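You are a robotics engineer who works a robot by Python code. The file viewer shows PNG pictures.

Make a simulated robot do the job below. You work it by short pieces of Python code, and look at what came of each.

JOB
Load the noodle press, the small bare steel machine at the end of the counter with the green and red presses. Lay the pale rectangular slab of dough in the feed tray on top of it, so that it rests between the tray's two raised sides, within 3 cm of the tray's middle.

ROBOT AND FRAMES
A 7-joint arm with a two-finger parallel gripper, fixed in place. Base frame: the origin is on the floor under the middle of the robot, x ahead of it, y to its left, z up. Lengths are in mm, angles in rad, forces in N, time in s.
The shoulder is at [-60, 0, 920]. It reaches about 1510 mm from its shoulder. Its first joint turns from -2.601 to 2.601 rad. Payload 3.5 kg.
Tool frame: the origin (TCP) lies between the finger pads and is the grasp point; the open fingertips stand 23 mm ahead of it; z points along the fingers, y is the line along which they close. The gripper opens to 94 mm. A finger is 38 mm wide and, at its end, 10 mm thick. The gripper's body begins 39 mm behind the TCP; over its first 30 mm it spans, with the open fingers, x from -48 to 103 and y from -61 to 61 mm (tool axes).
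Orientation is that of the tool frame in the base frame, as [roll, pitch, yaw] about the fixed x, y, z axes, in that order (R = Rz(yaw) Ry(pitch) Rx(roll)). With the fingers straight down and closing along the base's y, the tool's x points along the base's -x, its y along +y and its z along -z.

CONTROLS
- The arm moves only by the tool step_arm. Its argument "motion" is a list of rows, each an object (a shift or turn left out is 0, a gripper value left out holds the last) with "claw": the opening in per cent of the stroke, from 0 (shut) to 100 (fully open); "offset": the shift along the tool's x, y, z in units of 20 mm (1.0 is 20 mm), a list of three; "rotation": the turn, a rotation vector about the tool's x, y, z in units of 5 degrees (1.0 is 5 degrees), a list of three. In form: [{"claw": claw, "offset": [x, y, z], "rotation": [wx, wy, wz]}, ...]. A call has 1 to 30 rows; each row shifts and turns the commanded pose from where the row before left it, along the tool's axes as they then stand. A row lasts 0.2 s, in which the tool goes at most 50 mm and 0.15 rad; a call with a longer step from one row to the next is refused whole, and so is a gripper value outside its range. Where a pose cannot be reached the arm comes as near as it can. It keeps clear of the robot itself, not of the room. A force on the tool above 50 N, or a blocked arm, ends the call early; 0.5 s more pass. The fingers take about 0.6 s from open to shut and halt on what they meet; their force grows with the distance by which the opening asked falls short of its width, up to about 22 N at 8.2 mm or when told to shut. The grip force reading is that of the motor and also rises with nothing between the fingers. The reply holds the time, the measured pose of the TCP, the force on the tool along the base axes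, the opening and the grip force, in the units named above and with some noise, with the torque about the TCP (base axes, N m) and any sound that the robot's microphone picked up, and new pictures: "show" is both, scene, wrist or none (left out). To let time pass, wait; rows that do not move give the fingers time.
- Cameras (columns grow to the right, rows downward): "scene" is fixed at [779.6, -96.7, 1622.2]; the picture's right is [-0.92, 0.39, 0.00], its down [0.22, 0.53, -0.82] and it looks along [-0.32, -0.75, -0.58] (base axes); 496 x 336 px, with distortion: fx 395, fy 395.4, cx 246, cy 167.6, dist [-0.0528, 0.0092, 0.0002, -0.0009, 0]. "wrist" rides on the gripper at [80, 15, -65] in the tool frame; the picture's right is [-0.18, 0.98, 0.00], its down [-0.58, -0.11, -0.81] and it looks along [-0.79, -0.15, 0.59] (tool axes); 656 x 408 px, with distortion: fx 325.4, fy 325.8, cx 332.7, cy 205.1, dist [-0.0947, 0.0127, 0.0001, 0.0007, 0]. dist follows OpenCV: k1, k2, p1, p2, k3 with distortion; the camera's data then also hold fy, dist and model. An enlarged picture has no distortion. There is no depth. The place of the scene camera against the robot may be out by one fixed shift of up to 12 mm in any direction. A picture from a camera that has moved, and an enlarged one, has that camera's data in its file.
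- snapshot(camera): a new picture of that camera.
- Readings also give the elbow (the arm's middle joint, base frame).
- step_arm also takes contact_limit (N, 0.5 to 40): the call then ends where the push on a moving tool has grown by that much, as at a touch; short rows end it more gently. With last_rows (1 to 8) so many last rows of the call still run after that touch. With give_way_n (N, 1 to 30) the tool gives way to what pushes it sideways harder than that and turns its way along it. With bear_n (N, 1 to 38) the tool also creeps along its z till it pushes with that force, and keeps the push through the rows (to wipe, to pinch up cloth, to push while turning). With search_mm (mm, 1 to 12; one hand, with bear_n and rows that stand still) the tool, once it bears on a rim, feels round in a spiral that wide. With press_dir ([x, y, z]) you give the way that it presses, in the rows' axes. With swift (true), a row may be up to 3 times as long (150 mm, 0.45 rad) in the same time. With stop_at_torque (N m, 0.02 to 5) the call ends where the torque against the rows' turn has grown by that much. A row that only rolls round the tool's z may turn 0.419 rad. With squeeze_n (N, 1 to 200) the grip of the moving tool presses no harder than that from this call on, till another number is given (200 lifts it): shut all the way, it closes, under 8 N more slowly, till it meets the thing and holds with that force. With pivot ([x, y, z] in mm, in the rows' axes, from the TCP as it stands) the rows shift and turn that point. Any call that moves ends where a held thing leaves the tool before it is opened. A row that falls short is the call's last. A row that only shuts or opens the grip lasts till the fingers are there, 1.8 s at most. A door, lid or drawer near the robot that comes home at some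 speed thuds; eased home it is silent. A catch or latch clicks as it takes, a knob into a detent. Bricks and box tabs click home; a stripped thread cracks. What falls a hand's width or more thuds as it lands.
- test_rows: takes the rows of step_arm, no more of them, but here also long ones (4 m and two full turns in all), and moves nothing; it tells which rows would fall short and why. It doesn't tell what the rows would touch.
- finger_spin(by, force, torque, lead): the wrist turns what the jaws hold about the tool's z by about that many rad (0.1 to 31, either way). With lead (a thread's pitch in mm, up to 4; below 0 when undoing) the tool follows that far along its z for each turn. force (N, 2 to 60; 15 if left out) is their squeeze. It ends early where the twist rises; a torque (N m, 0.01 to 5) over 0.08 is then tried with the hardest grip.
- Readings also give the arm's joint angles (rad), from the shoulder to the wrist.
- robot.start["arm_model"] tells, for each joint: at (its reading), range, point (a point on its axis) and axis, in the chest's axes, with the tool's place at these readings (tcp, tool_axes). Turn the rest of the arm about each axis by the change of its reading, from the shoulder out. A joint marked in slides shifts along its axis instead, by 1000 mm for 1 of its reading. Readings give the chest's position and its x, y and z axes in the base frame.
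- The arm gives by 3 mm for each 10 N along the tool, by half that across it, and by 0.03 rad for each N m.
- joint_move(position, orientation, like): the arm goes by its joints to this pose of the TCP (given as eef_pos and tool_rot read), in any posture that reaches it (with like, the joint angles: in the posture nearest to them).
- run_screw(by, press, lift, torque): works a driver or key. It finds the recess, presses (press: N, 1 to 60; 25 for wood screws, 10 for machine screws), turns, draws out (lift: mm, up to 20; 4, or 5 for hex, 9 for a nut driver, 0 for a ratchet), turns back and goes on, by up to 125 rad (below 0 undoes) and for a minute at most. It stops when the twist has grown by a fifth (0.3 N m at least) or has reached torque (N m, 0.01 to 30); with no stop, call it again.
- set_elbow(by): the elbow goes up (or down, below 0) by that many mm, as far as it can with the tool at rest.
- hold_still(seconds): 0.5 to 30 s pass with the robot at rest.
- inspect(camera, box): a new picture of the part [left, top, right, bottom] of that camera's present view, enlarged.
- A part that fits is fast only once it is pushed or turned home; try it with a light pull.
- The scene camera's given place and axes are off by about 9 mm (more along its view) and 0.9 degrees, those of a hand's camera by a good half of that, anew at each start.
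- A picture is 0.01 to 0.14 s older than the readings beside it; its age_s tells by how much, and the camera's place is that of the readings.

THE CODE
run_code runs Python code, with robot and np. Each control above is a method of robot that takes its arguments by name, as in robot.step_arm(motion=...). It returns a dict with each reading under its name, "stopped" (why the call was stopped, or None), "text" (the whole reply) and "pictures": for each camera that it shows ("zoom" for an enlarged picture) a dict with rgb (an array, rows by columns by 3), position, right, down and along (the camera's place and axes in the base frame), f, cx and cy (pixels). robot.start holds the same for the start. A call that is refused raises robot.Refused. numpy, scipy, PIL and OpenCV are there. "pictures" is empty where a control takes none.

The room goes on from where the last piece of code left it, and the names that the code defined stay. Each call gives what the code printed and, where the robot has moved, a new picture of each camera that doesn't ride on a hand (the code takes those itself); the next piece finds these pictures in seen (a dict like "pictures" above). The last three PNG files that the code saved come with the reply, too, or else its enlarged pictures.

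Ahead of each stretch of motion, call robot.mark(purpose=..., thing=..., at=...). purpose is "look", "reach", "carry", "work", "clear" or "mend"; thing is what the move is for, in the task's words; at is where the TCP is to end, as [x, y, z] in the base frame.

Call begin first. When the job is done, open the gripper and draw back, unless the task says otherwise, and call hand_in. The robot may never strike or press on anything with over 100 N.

Request:
begin()

```text
The code runs in /workdir/runs/start0.
t: 0.0
eef_pos: [-44.3, -1098.0, 1234.2]
tool_rot: [3.139, 0.001, 3.141]
wrist_force: [-0.1, 0.2, 0.4]
wrist_torque: [0.0, 0.03, 0.0]
grip_width: 94.0
grip_force: 0.1
joint angles: [1.555, 1.99, 0.333, 0.326, 0.0, -1.99, -1.555]
elbow: [-45.9, -1002.6, 1366.2]
chest position: [-60.4, -0.7, 919.3]
chest axes: [[1.0, 0.0, 0.0007], [0.0, 1.0, 0.0016], [-0.0007, -0.0016, 1.0]]
at 0 s; pictures: scene
```

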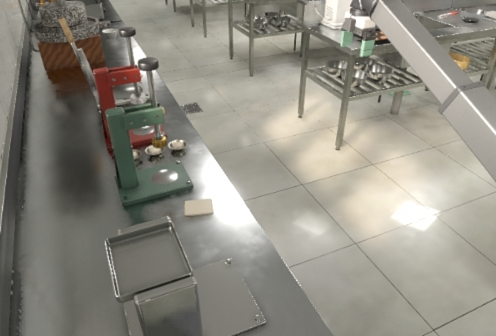

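```python
print(robot.start.keys())
print(robot.start['arm_model'])
from PIL import Image
s=robot.snapshot(camera='scene')
p=s['pictures']['scene']
print({k:v for k,v in p.items() if k!='rgb'})
Image.fromarray(p['rgb']).resize((1488,1008),Image.LANCZOS).save('scene.png')
z=robot.inspect(camera='scene',box=[80,180,300,336])
Image.fromarray(z['pictures']['zoom']['rgb']).save('z1.png')
print({k:v for k,v in z['pictures']['zoom'].items() if k!='rgb'},z['pictures']['zoom']['rgb'].shape)
w=robot.snapshot(camera='wrist')
Image.fromarray(w['pictures']['wrist']['rgb']).save('w.png')
print({k:v for k,v in w['pictures']['wrist'].items() if k!='rgb'})
```

```text
dict_keys(['stopped', 'text', 't', 'eef_pos', 'tool_rot', 'wrist_force', 'wrist_torque', 'grip_width', 'grip_force', 'joint angles', 'elbow', 'chest position', 'chest axes', 'pictures', 'arm_model'])
{'at': [1.55579, 1.98985, 0.33318, 0.32638, 0.0, -1.98915, -1.55579], 'range': [[-2.56563, 2.56563], [0.66323, 2.40855], [0.0, 0.40143], [0.0, 0.40143], [-2.86234, 2.86234], [-2.00713, 2.00713], [-3.00197, 3.00197]], 'point': [[0.6, 1.3, -129.0], [0.7, 1.5, 1.0], [11.2, -685.8, 308.5], [16.0, -1002.0, 449.9], [16.0, -1002.0, 449.9], [17.4, -1093.2, 490.8], [17.4, -1093.4, 425.8]], 'axis': [[-0.0007, -0.0016, -1.0], [-0.9999, -0.015, 0.0007], [0.014, -0.9127, 0.4084], [0.014, -0.9127, 0.4084], [0.014, -0.9127, 0.4084], [-0.9999, -0.015, 0.0008], [-0.0008, -0.0023, -1.0]], 'slides': [False, False, True, True, False, False, False], 'tcp': [17.3, -1093.6, 318.8], 'tool_axes': [[-1.0, 0.0, 0.0008], [0.0, 1.0, -0.0023], [-0.0008, -0.0023, -1.0]]}
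{'position': array([ 779.6,  -96.7, 1622.2]), 'right': array([-0.9225,  0.386 ,  0.    ]), 'down': array([ 0.2225,  0.5316, -0.8173]), 'along': array([-0.3155, -0.7539, -0.5763]), 'f': 395.0, 'cx': 246.0, 'cy': 167.6, 'fy': 395.4, 'dist': array([-0.0528,  0.0092,  0.0002, -0.0009,  0.    ]), 'model': 'radial', 'age_s': 0.085}
{'position': array([ 779.6,  -96.7, 1622.2]), 'right': array([-0.9225,  0.386 ,  0.    ]), 'down': array([ 0.2225,  0.5316, -0.8173]), 'along': array([-0.3155, -0.7539, -0.5763]), 'f': 822.5, 'cx': 366.7, 'cy': -25.9, 'age_s': 0.085} (331, 496, 3)
{'position': array([ -125.6, -1082.7,  1298.9]), 'right': array([0.1829, 0.9831, 0.0018]), 'down': array([ 0.5813, -0.1096,  0.8063]), 'along': array([ 0.7929, -0.1464, -0.5915]), 'f': 325.4, 'cx': 332.7, 'cy': 205.1, 'fy': 325.8, 'dist': array([-0.0947,  0.0127,  0.0001,  0.0007,  0.    ]), 'model': 'radial', 'age_s': 0.091}
at 0 s; pictures: scene.png, z1.png, w.png
```

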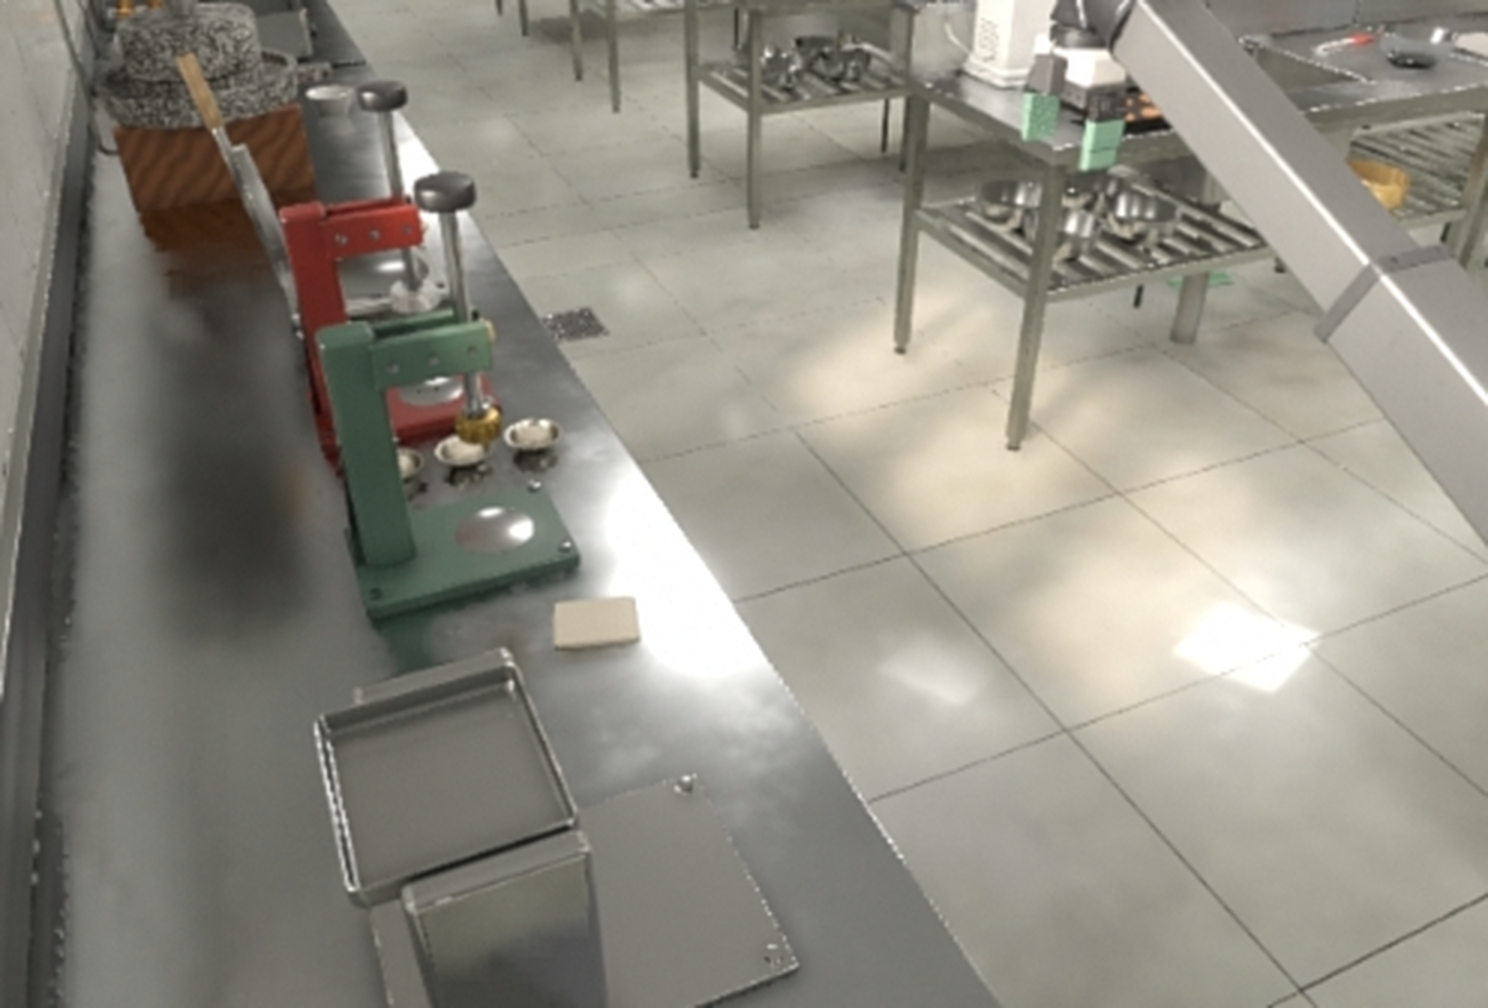

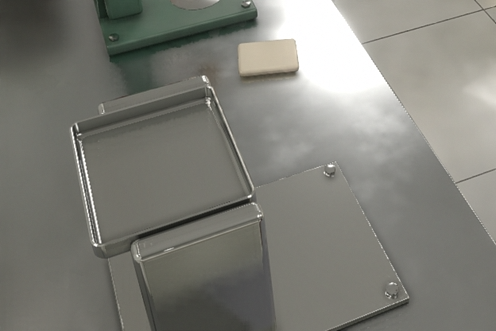

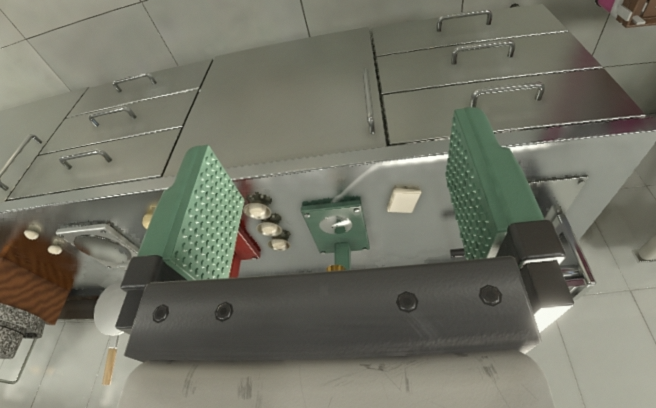

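```python
def zoom(cam,box,name,scale=2):
    z=robot.inspect(camera=cam,box=box)['pictures']['zoom']
    im=Image.fromarray(z['rgb'])
    im.resize((im.width*scale,im.height*scale),Image.LANCZOS).save(name)
    print(name,z['rgb'].shape,{k:v for k,v in z.items() if k!='rgb'})
    return z
zs_slab=zoom('scene',[160,180,240,234],'a.png')
zw_slab=zoom('wrist',[350,165,460,233],'b.png')
zs_m=zoom('scene',[70,205,263,336],'c.png',3)
```

```text
a.png (331, 496, 3) {'position': array([ 779.6,  -96.7, 1622.2]), 'right': array([-0.9225,  0.386 ,  0.    ]), 'down': array([ 0.2225,  0.5316, -0.8173]), 'along': array([-0.3155, -0.7539, -0.5763]), 'f': 2409.0, 'cx': 529.3, 'cy': -75.6, 'age_s': 0.085}
b.png (412, 656, 3) {'position': array([ -125.6, -1082.7,  1298.9]), 'right': array([0.1829, 0.9831, 0.0018]), 'down': array([ 0.5813, -0.1096,  0.8063]), 'along': array([ 0.7929, -0.1464, -0.5915]), 'f': 1906.6, 'cx': -101.2, 'cy': 242.3, 'age_s': 0.091}
c.png (331, 496, 3) {'position': array([ 779.6,  -96.7, 1622.2]), 'right': array([-0.9225,  0.386 ,  0.    ]), 'down': array([ 0.2225,  0.5316, -0.8173]), 'along': array([-0.3155, -0.7539, -0.5763]), 'f': 975.1, 'cx': 447.7, 'cy': -92.4, 'age_s': 0.085}
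at 0 s; pictures: a.png, b.png, c.png
```

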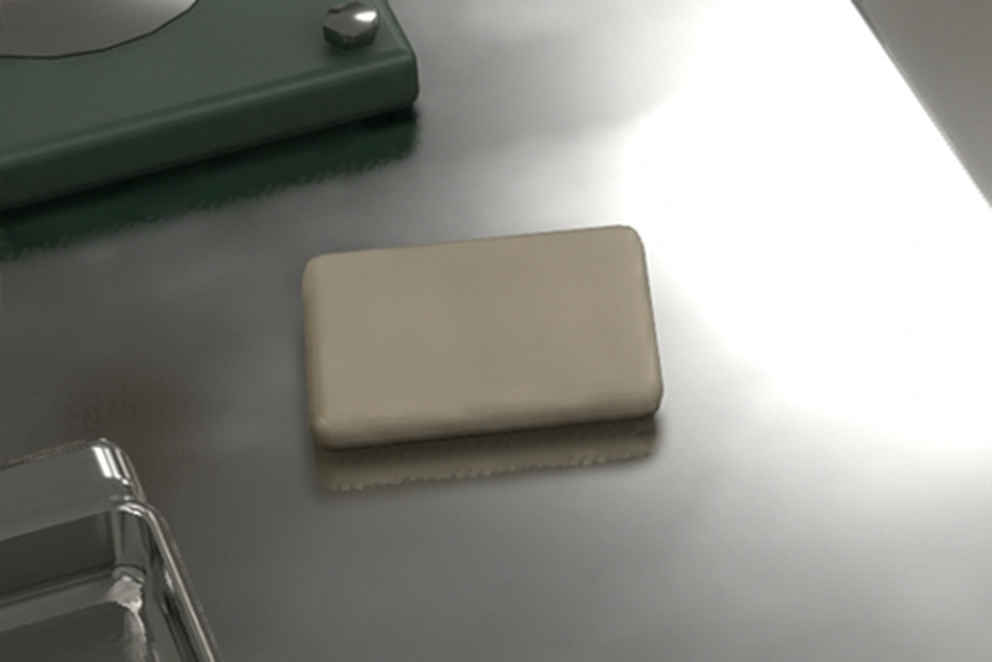

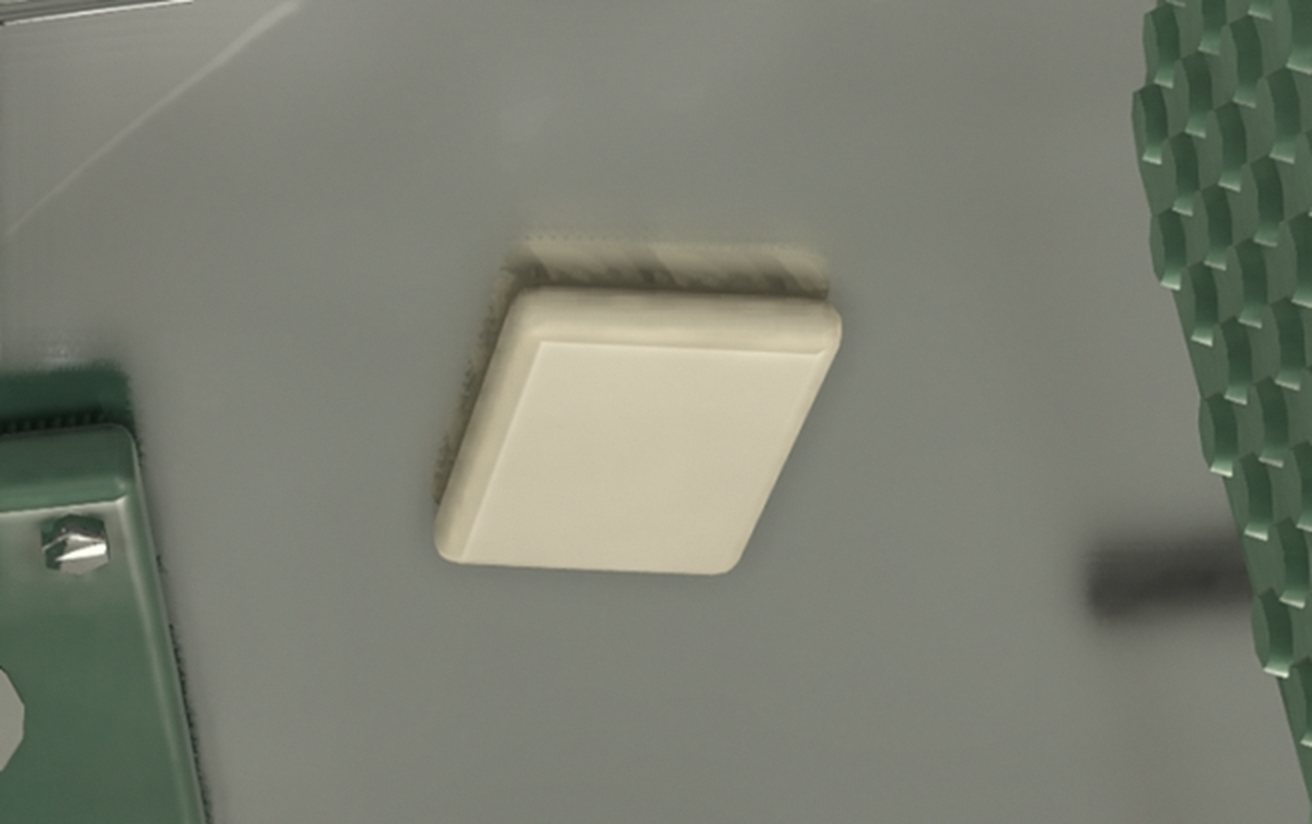

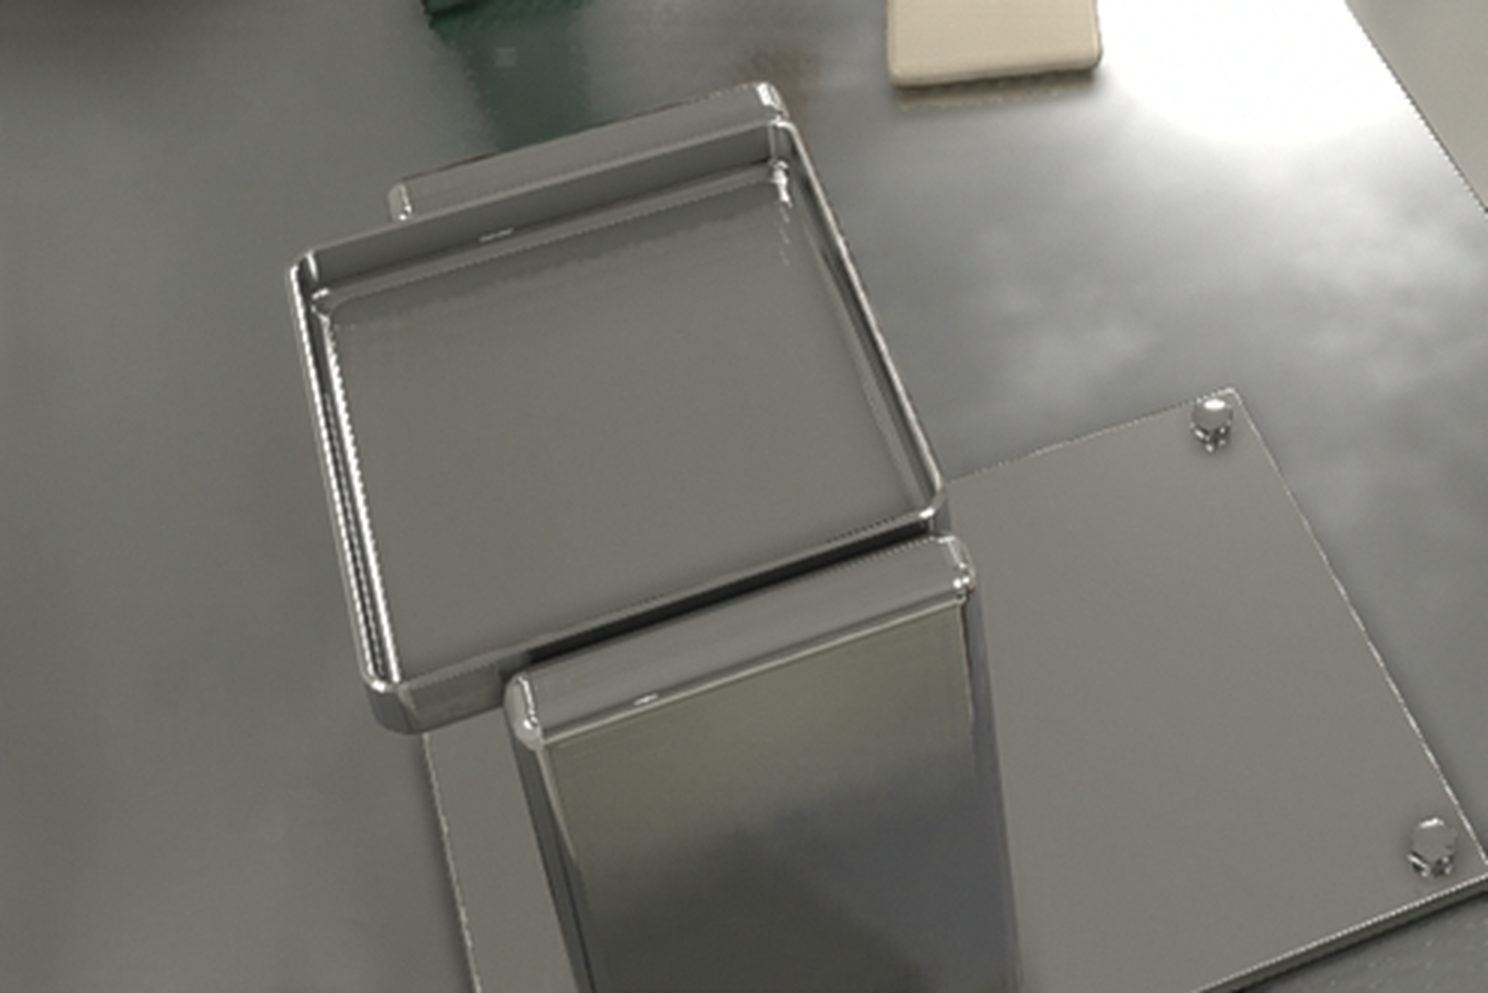

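```python
import cv2
def ray(c,u,v,scale=1):
    u=(u+0.5)/scale-0.5; v=(v+0.5)/scale-0.5
    if 'dist' in c:
        K=np.array([[c['f'],0,c['cx']],[0,c['fy'],c['cy']],[0,0,1]])
        x,y=cv2.undistortPoints(np.array([[[u,v]]],float),K,np.array(c['dist']))[0,0]
    else:
        x=(u-c['cx'])/c['f']; y=(v-c['cy'])/c['f']
    d=np.array(c['along'])+x*np.array(c['right'])+y*np.array(c['down'])
    return np.array(c['position'],float),d/np.linalg.norm(d)
def tri(*rs):
    A=np.zeros((3,3));b=np.zeros(3)
    for o,d in rs:
        M=np.eye(3)-np.outer(d,d);A+=M;b+=M@o
    P=np.linalg.solve(A,b)
    return P,[round(float(np.linalg.norm(np.cross(P-o,d))),1) for o,d in rs]
def onz(r,z):
    o,d=r; return o+d*(z-o[2])/d[2]
np.set_printoptions(precision=3,suppress=True)
pairs={'slab front -y':((628,230),(540,342)),'slab front +y':((652,385),(826,352)),'slab back +y':((325,420),(728,572)),'slab back -y':((318,260),(462,562)),'green bolt':((351,18),(76,553))}
for k,(a,b) in pairs.items():
    print(k,tri(ray(zs_slab,*a,2),ray(zw_slab,*b,2)))
zw_m=zoom('wrist',[440,160,640,320],'a.png')
zw_g=zoom('wrist',[230,170,400,280],'b.png')
zs_g=zoom('scene',[100,125,220,215],'c.png',3)
```

```text
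slab front -y (array([  507.119, -1043.555,   810.461]), [1.1, 1.1])
slab front +y (array([ 521.143, -984.905,  809.836]), [2.0, 2.0])
slab back +y (array([  600.513, -1004.274,   808.916]), [1.3, 1.3])
slab back -y (array([  585.28 , -1063.209,   809.812]), [0.5, 0.5])
green bolt (array([  551.469, -1146.317,   820.5  ]), [0.0, 0.0])
a.png (412, 656, 3) {'position': array([ -125.6, -1082.7,  1298.9]), 'right': array([0.183, 0.983, 0.002]), 'down': array([ 0.581, -0.11 ,  0.806]), 'along': array([ 0.793, -0.146, -0.592]), 'f': 759.5, 'cx': -195.2, 'cy': 115.2, 'age_s': 0.091}
b.png (412, 656, 3) {'position': array([ -125.6, -1082.7,  1298.9]), 'right': array([0.183, 0.983, 0.002]), 'down': array([ 0.581, -0.11 ,  0.806]), 'along': array([ 0.793, -0.146, -0.592]), 'f': 1202.4, 'cx': 395.2, 'cy': 131.0, 'age_s': 0.091}
c.png (331, 496, 3) {'position': array([ 779.6,  -96.7, 1622.2]), 'right': array([-0.922,  0.386,  0.   ]), 'down': array([ 0.223,  0.532, -0.817]), 'along': array([-0.316, -0.754, -0.576]), 'f': 1442.8, 'cx': 563.9, 'cy': 156.4, 'age_s': 0.085}
at 0 s; pictures: a.png, b.png, c.png
```

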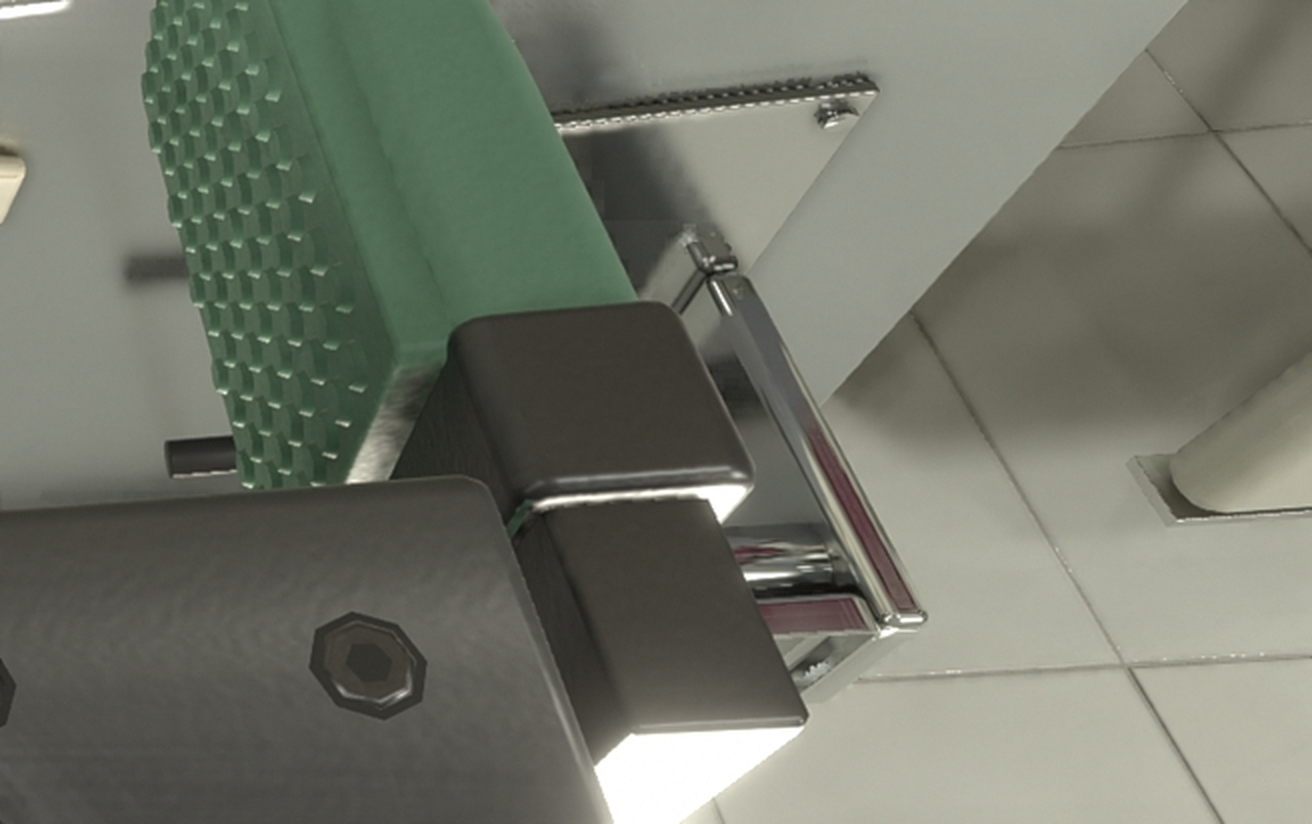

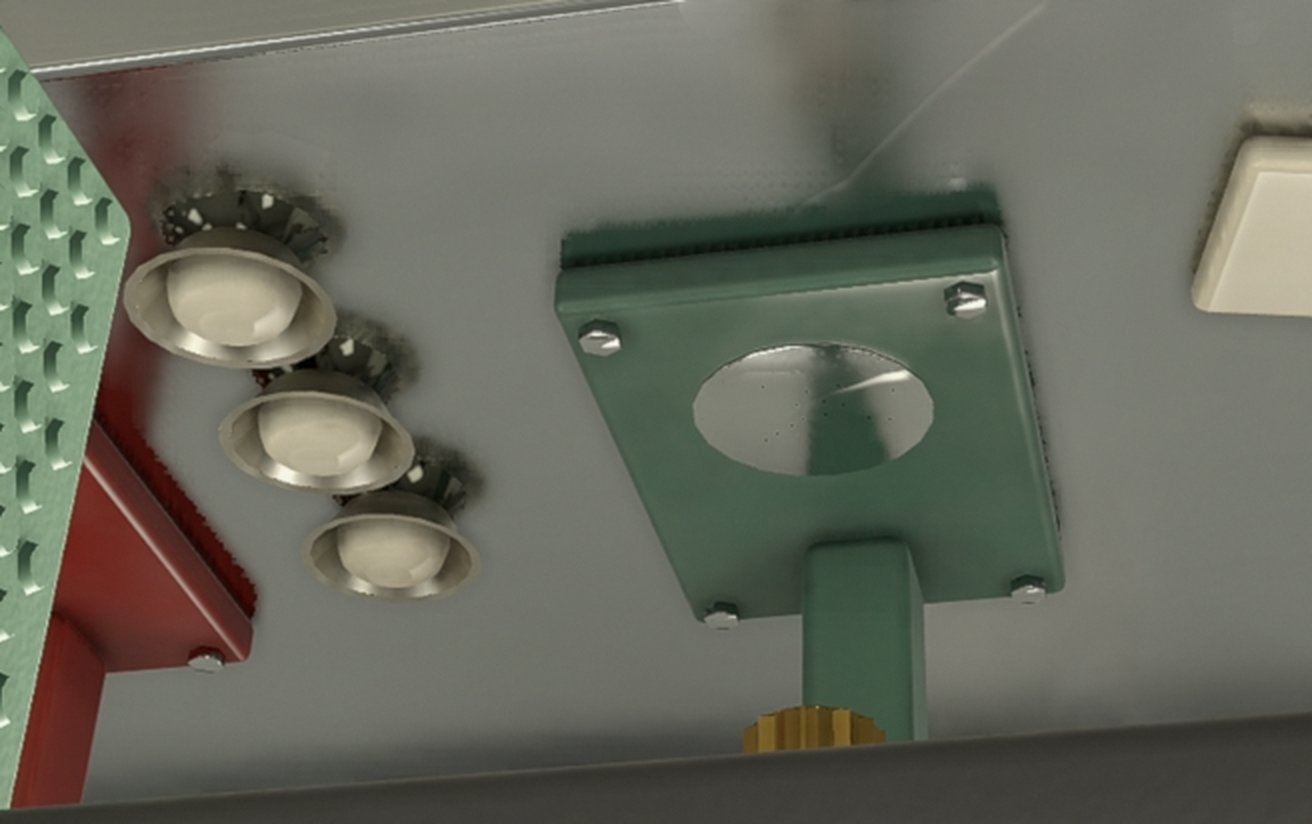

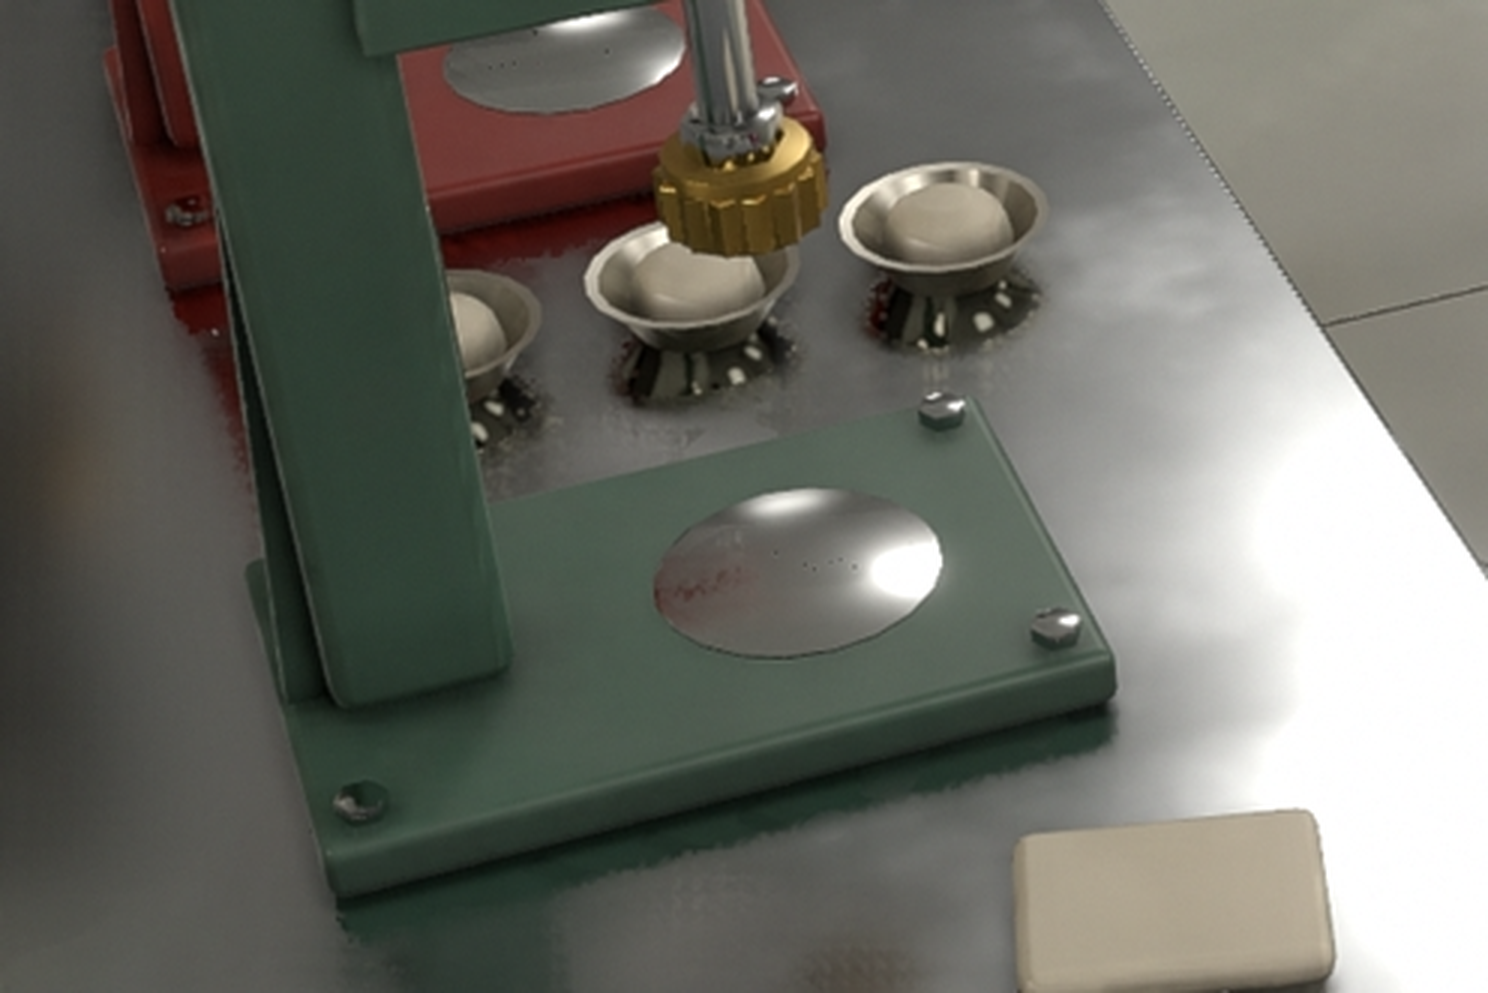

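```python
print('bolt',tri(ray(zs_m,1433,836,3),ray(zw_m,838,120,2)))
print('base corner',tri(ray(zs_m,1488,872,3),ray(zw_m,878,90,2)))
print('plate top front',tri(ray(zs_m,960,562,3),ray(zw_m,905,622,2)))
print('tray corner',tri(ray(zs_m,937,505,3),ray(zw_m,868,630,2)))
print('green bolts',tri(ray(zs_g,941,405,3),ray(zw_g,600,342,2)),tri(ray(zs_g,360,798,3),ray(zw_g,1029,593,2)))
for z in (990,1010,1030):
    print(z,[onz(ray(zs_m,*q,3),z) for q in [(290,262),(787,117),(945,508),(372,692)]])
# green press knob: over the disc centre
disc,_=tri(ray(zs_g,798,573,3),ray(zw_g,813,410,2));print('disc',disc)
o,d=ray(p,445,185,3); t=(disc[1]-o[1])/d[1]; print('knob',o+t*d)
from scipy.spatial.transform import Rotation as Rot
import inspect as I
print([m for m in dir(robot) if not m.startswith('_')])
```

```text
bolt (array([ 544.65 , -590.742,  813.364]), [1.9, 1.9])
base corner (array([ 532.127, -575.961,  807.398]), [1.6, 1.6])
plate top front (array([ 683.656, -589.856, 1014.603]), [4.0, 4.0])
tray corner (array([ 684.158, -607.423, 1017.311]), [3.7, 3.7])
green bolts (array([  553.43 , -1277.121,   818.452]), [0.6, 0.6]) (array([  761.618, -1145.909,   819.267]), [1.2, 1.2])
990 [array([ 829.928, -788.511,  990.   ]), array([ 678.333, -793.211,  990.   ]), array([ 676.276, -624.505,  990.   ]), array([ 827.9  , -623.947,  990.   ])]
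1010 [array([ 828.336, -766.625, 1010.   ]), array([ 681.536, -771.177, 1010.   ]), array([ 679.545, -607.807, 1010.   ]), array([ 826.372, -607.267, 1010.   ])]
1030 [array([ 826.744, -744.74 , 1030.   ]), array([ 684.74 , -749.142, 1030.   ]), array([ 682.814, -591.11 , 1030.   ]), array([ 824.844, -590.587, 1030.   ])]
disc [  617.404 -1211.533   813.604]
knob [  616.527 -1211.533  1223.915]
['Refused', 'start']
at 0 s; pictures: none, as the robot has not moved
```

```python
def Rof(r): return Rot.from_euler('xyz',r['tool_rot'])
def Rdown(deg): return Rot.from_euler('z',deg,degrees=True)*Rot.from_matrix(np.diag([-1.,1,-1]))
def rows_from(P0,R0,Ps,Rs,claws=None):
    rows=[];P=np.array(P0,float);R=R0
    for i,(Pn,Rn) in enumerate(zip(Ps,Rs)):
        row={'offset':[float(a) for a in R.inv().apply(np.array(Pn)-P)/20],'rotation':[float(a) for a in np.degrees((R.inv()*Rn).as_rotvec())/5]}
        if claws is not None and claws[i] is not None: row['claw']=float(claws[i])
        rows.append(row);P=np.array(Pn,float);R=Rn
    return rows
from scipy.special import comb
def bez(ctrl,R0,R1,n,ramp=0.25,rot_span=(0,1)):
    ctrl=np.array(ctrl,float);k=len(ctrl)-1
    t=np.linspace(0,1,1001)
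    B=sum(comb(k,i)*np.outer(t**i*(1-t)**(k-i),ctrl[i]) for i in range(k+1))
    s=np.r_[0,np.cumsum(np.linalg.norm(np.diff(B,axis=0),axis=1))]
    u=(np.arange(n)+0.5)/n
    v=np.sin(np.pi/2*np.clip(np.minimum(u,1-u)/ramp,0,1))
    f=np.cumsum(v)/v.sum()
    Ps=[np.array([np.interp(a*s[-1],s,B[:,j]) for j in range(3)]) for a in f]
    dr=(R0.inv()*R1).as_rotvec()
    g=np.clip((f-rot_span[0])/(rot_span[1]-rot_span[0]),0,1)
    Rs=[R0*Rot.from_rotvec(dr*a) for a in g]
    return Ps,Rs
st=robot.snapshot(camera='wrist')
P0=np.array(robot.start['eef_pos']);R0=Rof(robot.start)
Rg=Rdown(-14)
C=np.array([553.5,-1024,810])
pre=C+35*Rg.apply([1,0,0])+[0,0,78]
Ps,Rs=bez([P0,P0+[250,40,-70],pre+[-100,10,120],pre],R0,Rg,19)
rows=rows_from(P0,R0,Ps,Rs)
print(max(np.linalg.norm(r['offset'])*20 for r in rows))
tr=robot.test_rows(motion=rows);print(tr['text'])
print('edge',onz(ray(p,290,268),800),onz(ray(p,245,201),800))
```

```text
43.425819004182756
every row is in reach
edge [ 400.266 -699.363  800.   ] [  404.569 -1001.195   800.   ]
at 0 s; pictures: scene
```

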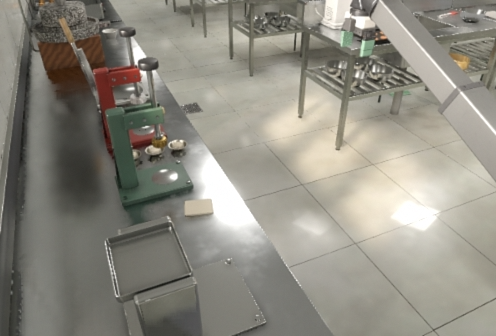

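```python
robot.mark(purpose='reach',thing='slab of dough',at=[553.5,-1024,824])
r=robot.step_arm(motion=rows,show='both')
print(r['text'])
w1=r['pictures']['wrist']
Image.fromarray(w1['rgb']).resize((1312,816),Image.LANCZOS).save('w.png')
```

```text
t: 5.0
eef_pos: [521.6, -1017.1, 888.1]
tool_rot: [-3.14, -0.004, 2.902]
wrist_force: [0.4, 0.2, 0.5]
wrist_torque: [0.02, 0.0, -0.03]
grip_width: 94.0
grip_force: 0.0
joint angles: [1.051, 1.693, 0.321, 0.316, -0.005, -1.691, -0.812]
elbow: [470.4, -930.3, 1053.1]
joints allow a turn about the tool's z of: [3.665, -2.094]
chest position: [-60.0, -0.6, 919.4]
chest axes: [[1.0, 0.0, 0.0003], [0.0, 1.0, 0.0015], [-0.0003, -0.0015, 1.0]]
at 5 s; pictures: scene, w.png
```

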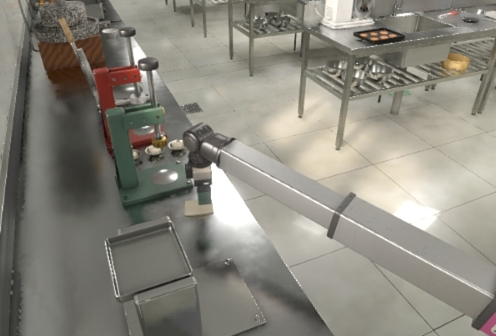

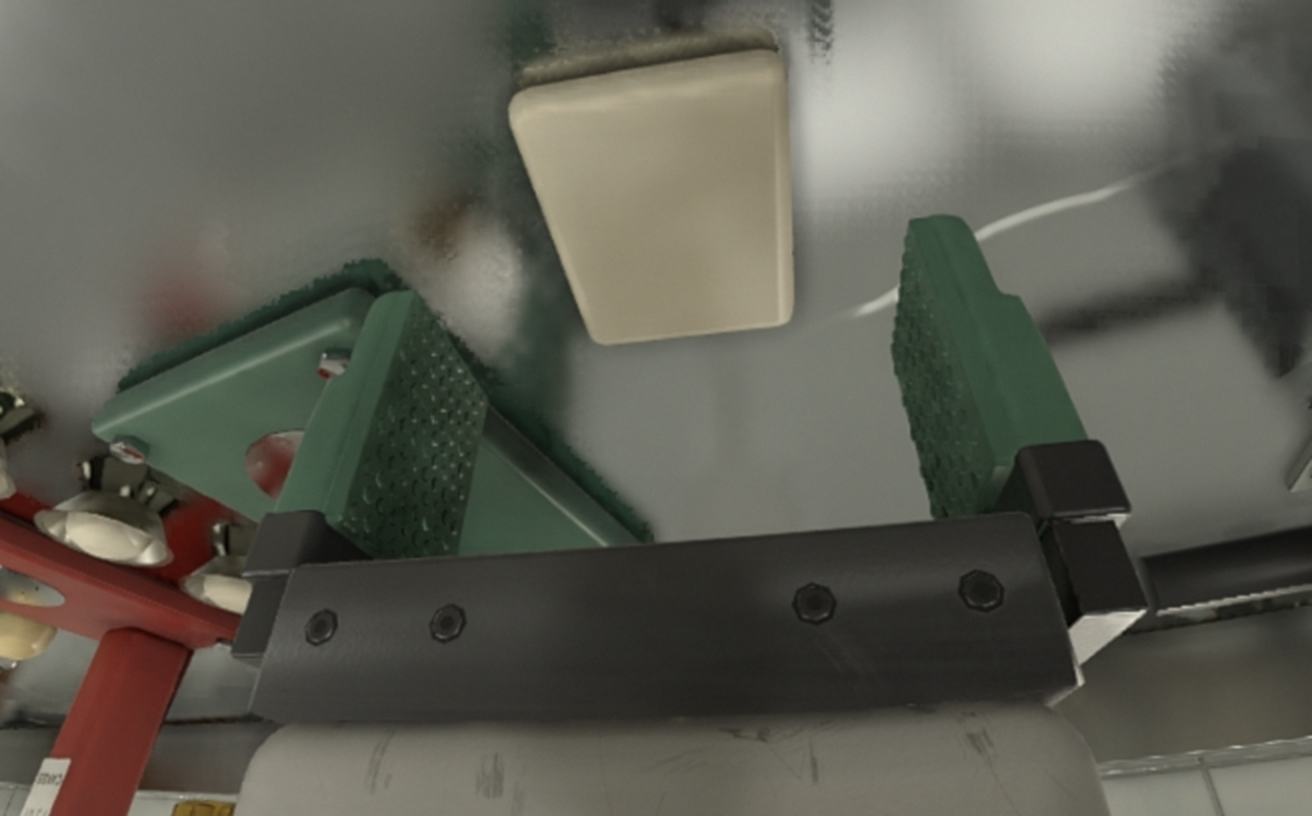

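```python
zw2=zoom('wrist',[200,10,460,185],'a.png')
zs2=zoom('scene',[160,165,240,225],'b.png')
print(robot.snapshot(camera='wrist')['text'])
```

```text
a.png (412, 656, 3) {'position': array([ 445.7, -982.5,  952.7]), 'right': array([ 0.412,  0.911, -0.004]), 'down': array([ 0.543, -0.241,  0.804]), 'along': array([ 0.732, -0.333, -0.594]), 'f': 722.4, 'cx': 335.0, 'cy': 456.2, 'age_s': 0.093}
b.png (331, 496, 3) {'position': array([ 779.6,  -96.7, 1622.2]), 'right': array([-0.922,  0.386,  0.   ]), 'down': array([ 0.223,  0.532, -0.817]), 'along': array([-0.316, -0.754, -0.576]), 'f': 2174.1, 'cx': 501.9, 'cy': 14.2, 'age_s': 0.087}
taken
at 5 s; pictures: a.png, b.png
```

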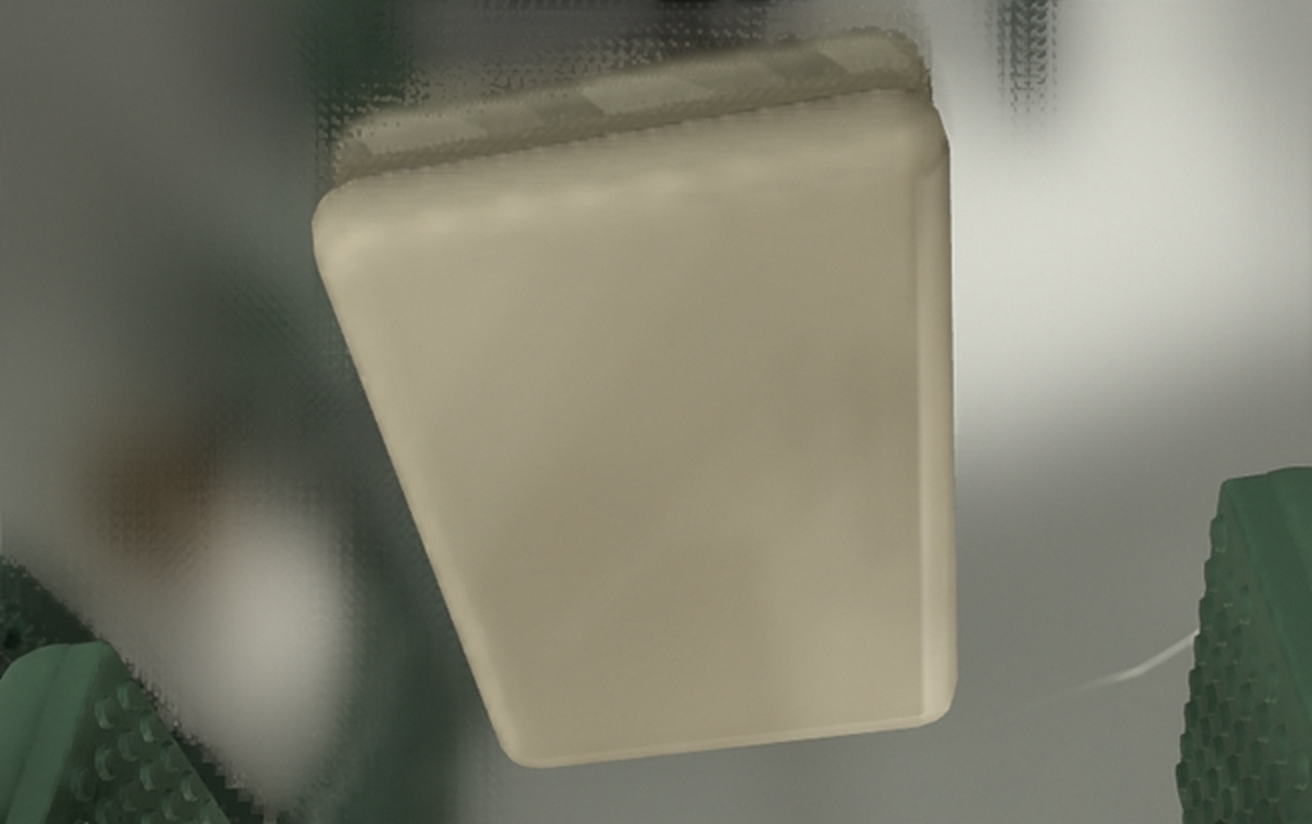

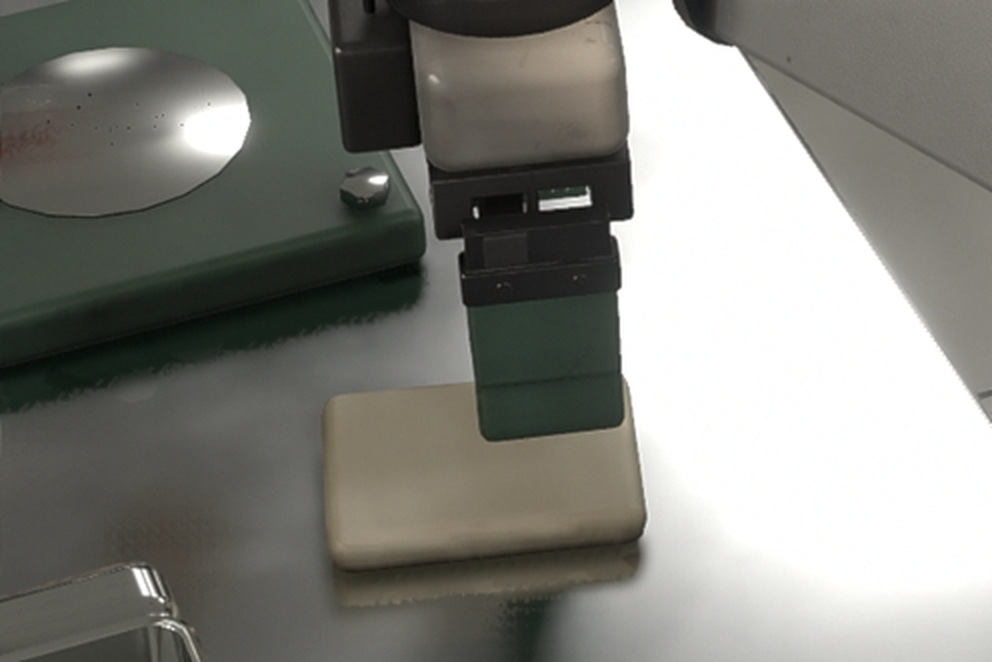

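```python
def proj(c,P,scale=1):
    d=np.array(P)-c['position'];x=d@c['right']/(d@c['along']);y=d@c['down']/(d@c['along'])
    if 'dist' in c:
        K=np.array([[c['f'],0,c['cx']],[0,c['fy'],c['cy']],[0,0,1]])
        u,v=cv2.projectPoints(np.array([[x,y,1.]]),np.zeros(3),np.zeros(3),K,np.array(c['dist']))[0][0,0]
    else: u,v=c['f']*x+c['cx'],c['f']*y+c['cy']
    return np.array([(u+.5)*scale-.5,(v+.5)*scale-.5])
c2={'slab front -y':(352,278),'slab front +y':(917,180),'slab back +y':(922,715),'slab back -y':(527,760)}
for k in c2:
    a,b=pairs[k]
    print(k,'s+w2',tri(ray(zs_slab,*a,2),ray(zw2,*c2[k],2)),'w1+w2',tri(ray(zw_slab,*b,2),ray(zw2,*c2[k],2)),'z810',onz(ray(zw2,*c2[k],2),810))
P=np.array(r['eef_pos']);R=Rof(r)
for q in ([19,57,23],[-19,57,23]): print(proj(zs2,P+R.apply(q),2))
for q in ([19,47,23],[19,-47,23],[-19,47,23],[-19,-47,23]): print(proj(w1,P+R.apply(q),2),proj(zw2,P+R.apply(q),2))
```

```text
slab front -y s+w2 (array([  506.375, -1047.005,   807.641]), [1.3, 1.3]) w1+w2 (array([  504.402, -1044.793,   813.985]), [0.5, 0.5]) z810 [  506.406 -1047.042   810.   ]
slab front +y s+w2 (array([ 520.613, -989.165,  805.89 ]), [2.4, 2.4]) w1+w2 (array([ 517.191, -988.545,  815.375]), [1.6, 1.6]) z810 [ 520.673 -990.385  810.   ]
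slab back +y s+w2 (array([  599.201, -1011.489,   802.709]), [1.5, 1.5]) w1+w2 (array([  576.087, -1007.806,   826.603]), [0.0, 0.0]) z810 [  593.319 -1011.179   810.   ]
slab back -y s+w2 (array([  583.877, -1069.26 ,   804.427]), [0.2, 0.2]) w1+w2 (array([  574.05 , -1063.312,   816.726]), [1.2, 1.2]) z810 [  578.91  -1066.242   810.   ]
[671.051 411.603]
[529.392 426.415]
[944.169 169.413] [1307.143  361.188]
[382.026 256.261] [ 24.288 561.874]
[916.742 335.235] [1235.642  743.011]
[470.949 388.373] [233.636 862.926]
at 5 s; pictures: none, as the robot has not moved
```

```python
zwL=zoom('wrist',[30,110,290,290],'a.png')
zwR=zoom('wrist',[380,90,640,275],'b.png')
Image.fromarray(p['rgb'][0:80,320:420]).resize((1200,960),Image.BICUBIC).save('c.png')
```

```text
a.png (412, 656, 3) {'position': array([ 445.7, -982.5,  952.7]), 'right': array([ 0.412,  0.911, -0.004]), 'down': array([ 0.543, -0.241,  0.804]), 'along': array([ 0.732, -0.333, -0.594]), 'f': 675.5, 'cx': 719.6, 'cy': 217.7, 'age_s': 0.093}
b.png (412, 656, 3) {'position': array([ 445.7, -982.5,  952.7]), 'right': array([ 0.412,  0.911, -0.004]), 'down': array([ 0.543, -0.241,  0.804]), 'along': array([ 0.732, -0.333, -0.594]), 'f': 656.9, 'cx': -63.0, 'cy': 256.9, 'age_s': 0.093}
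at 5 s; pictures: a.png, b.png, c.png
```

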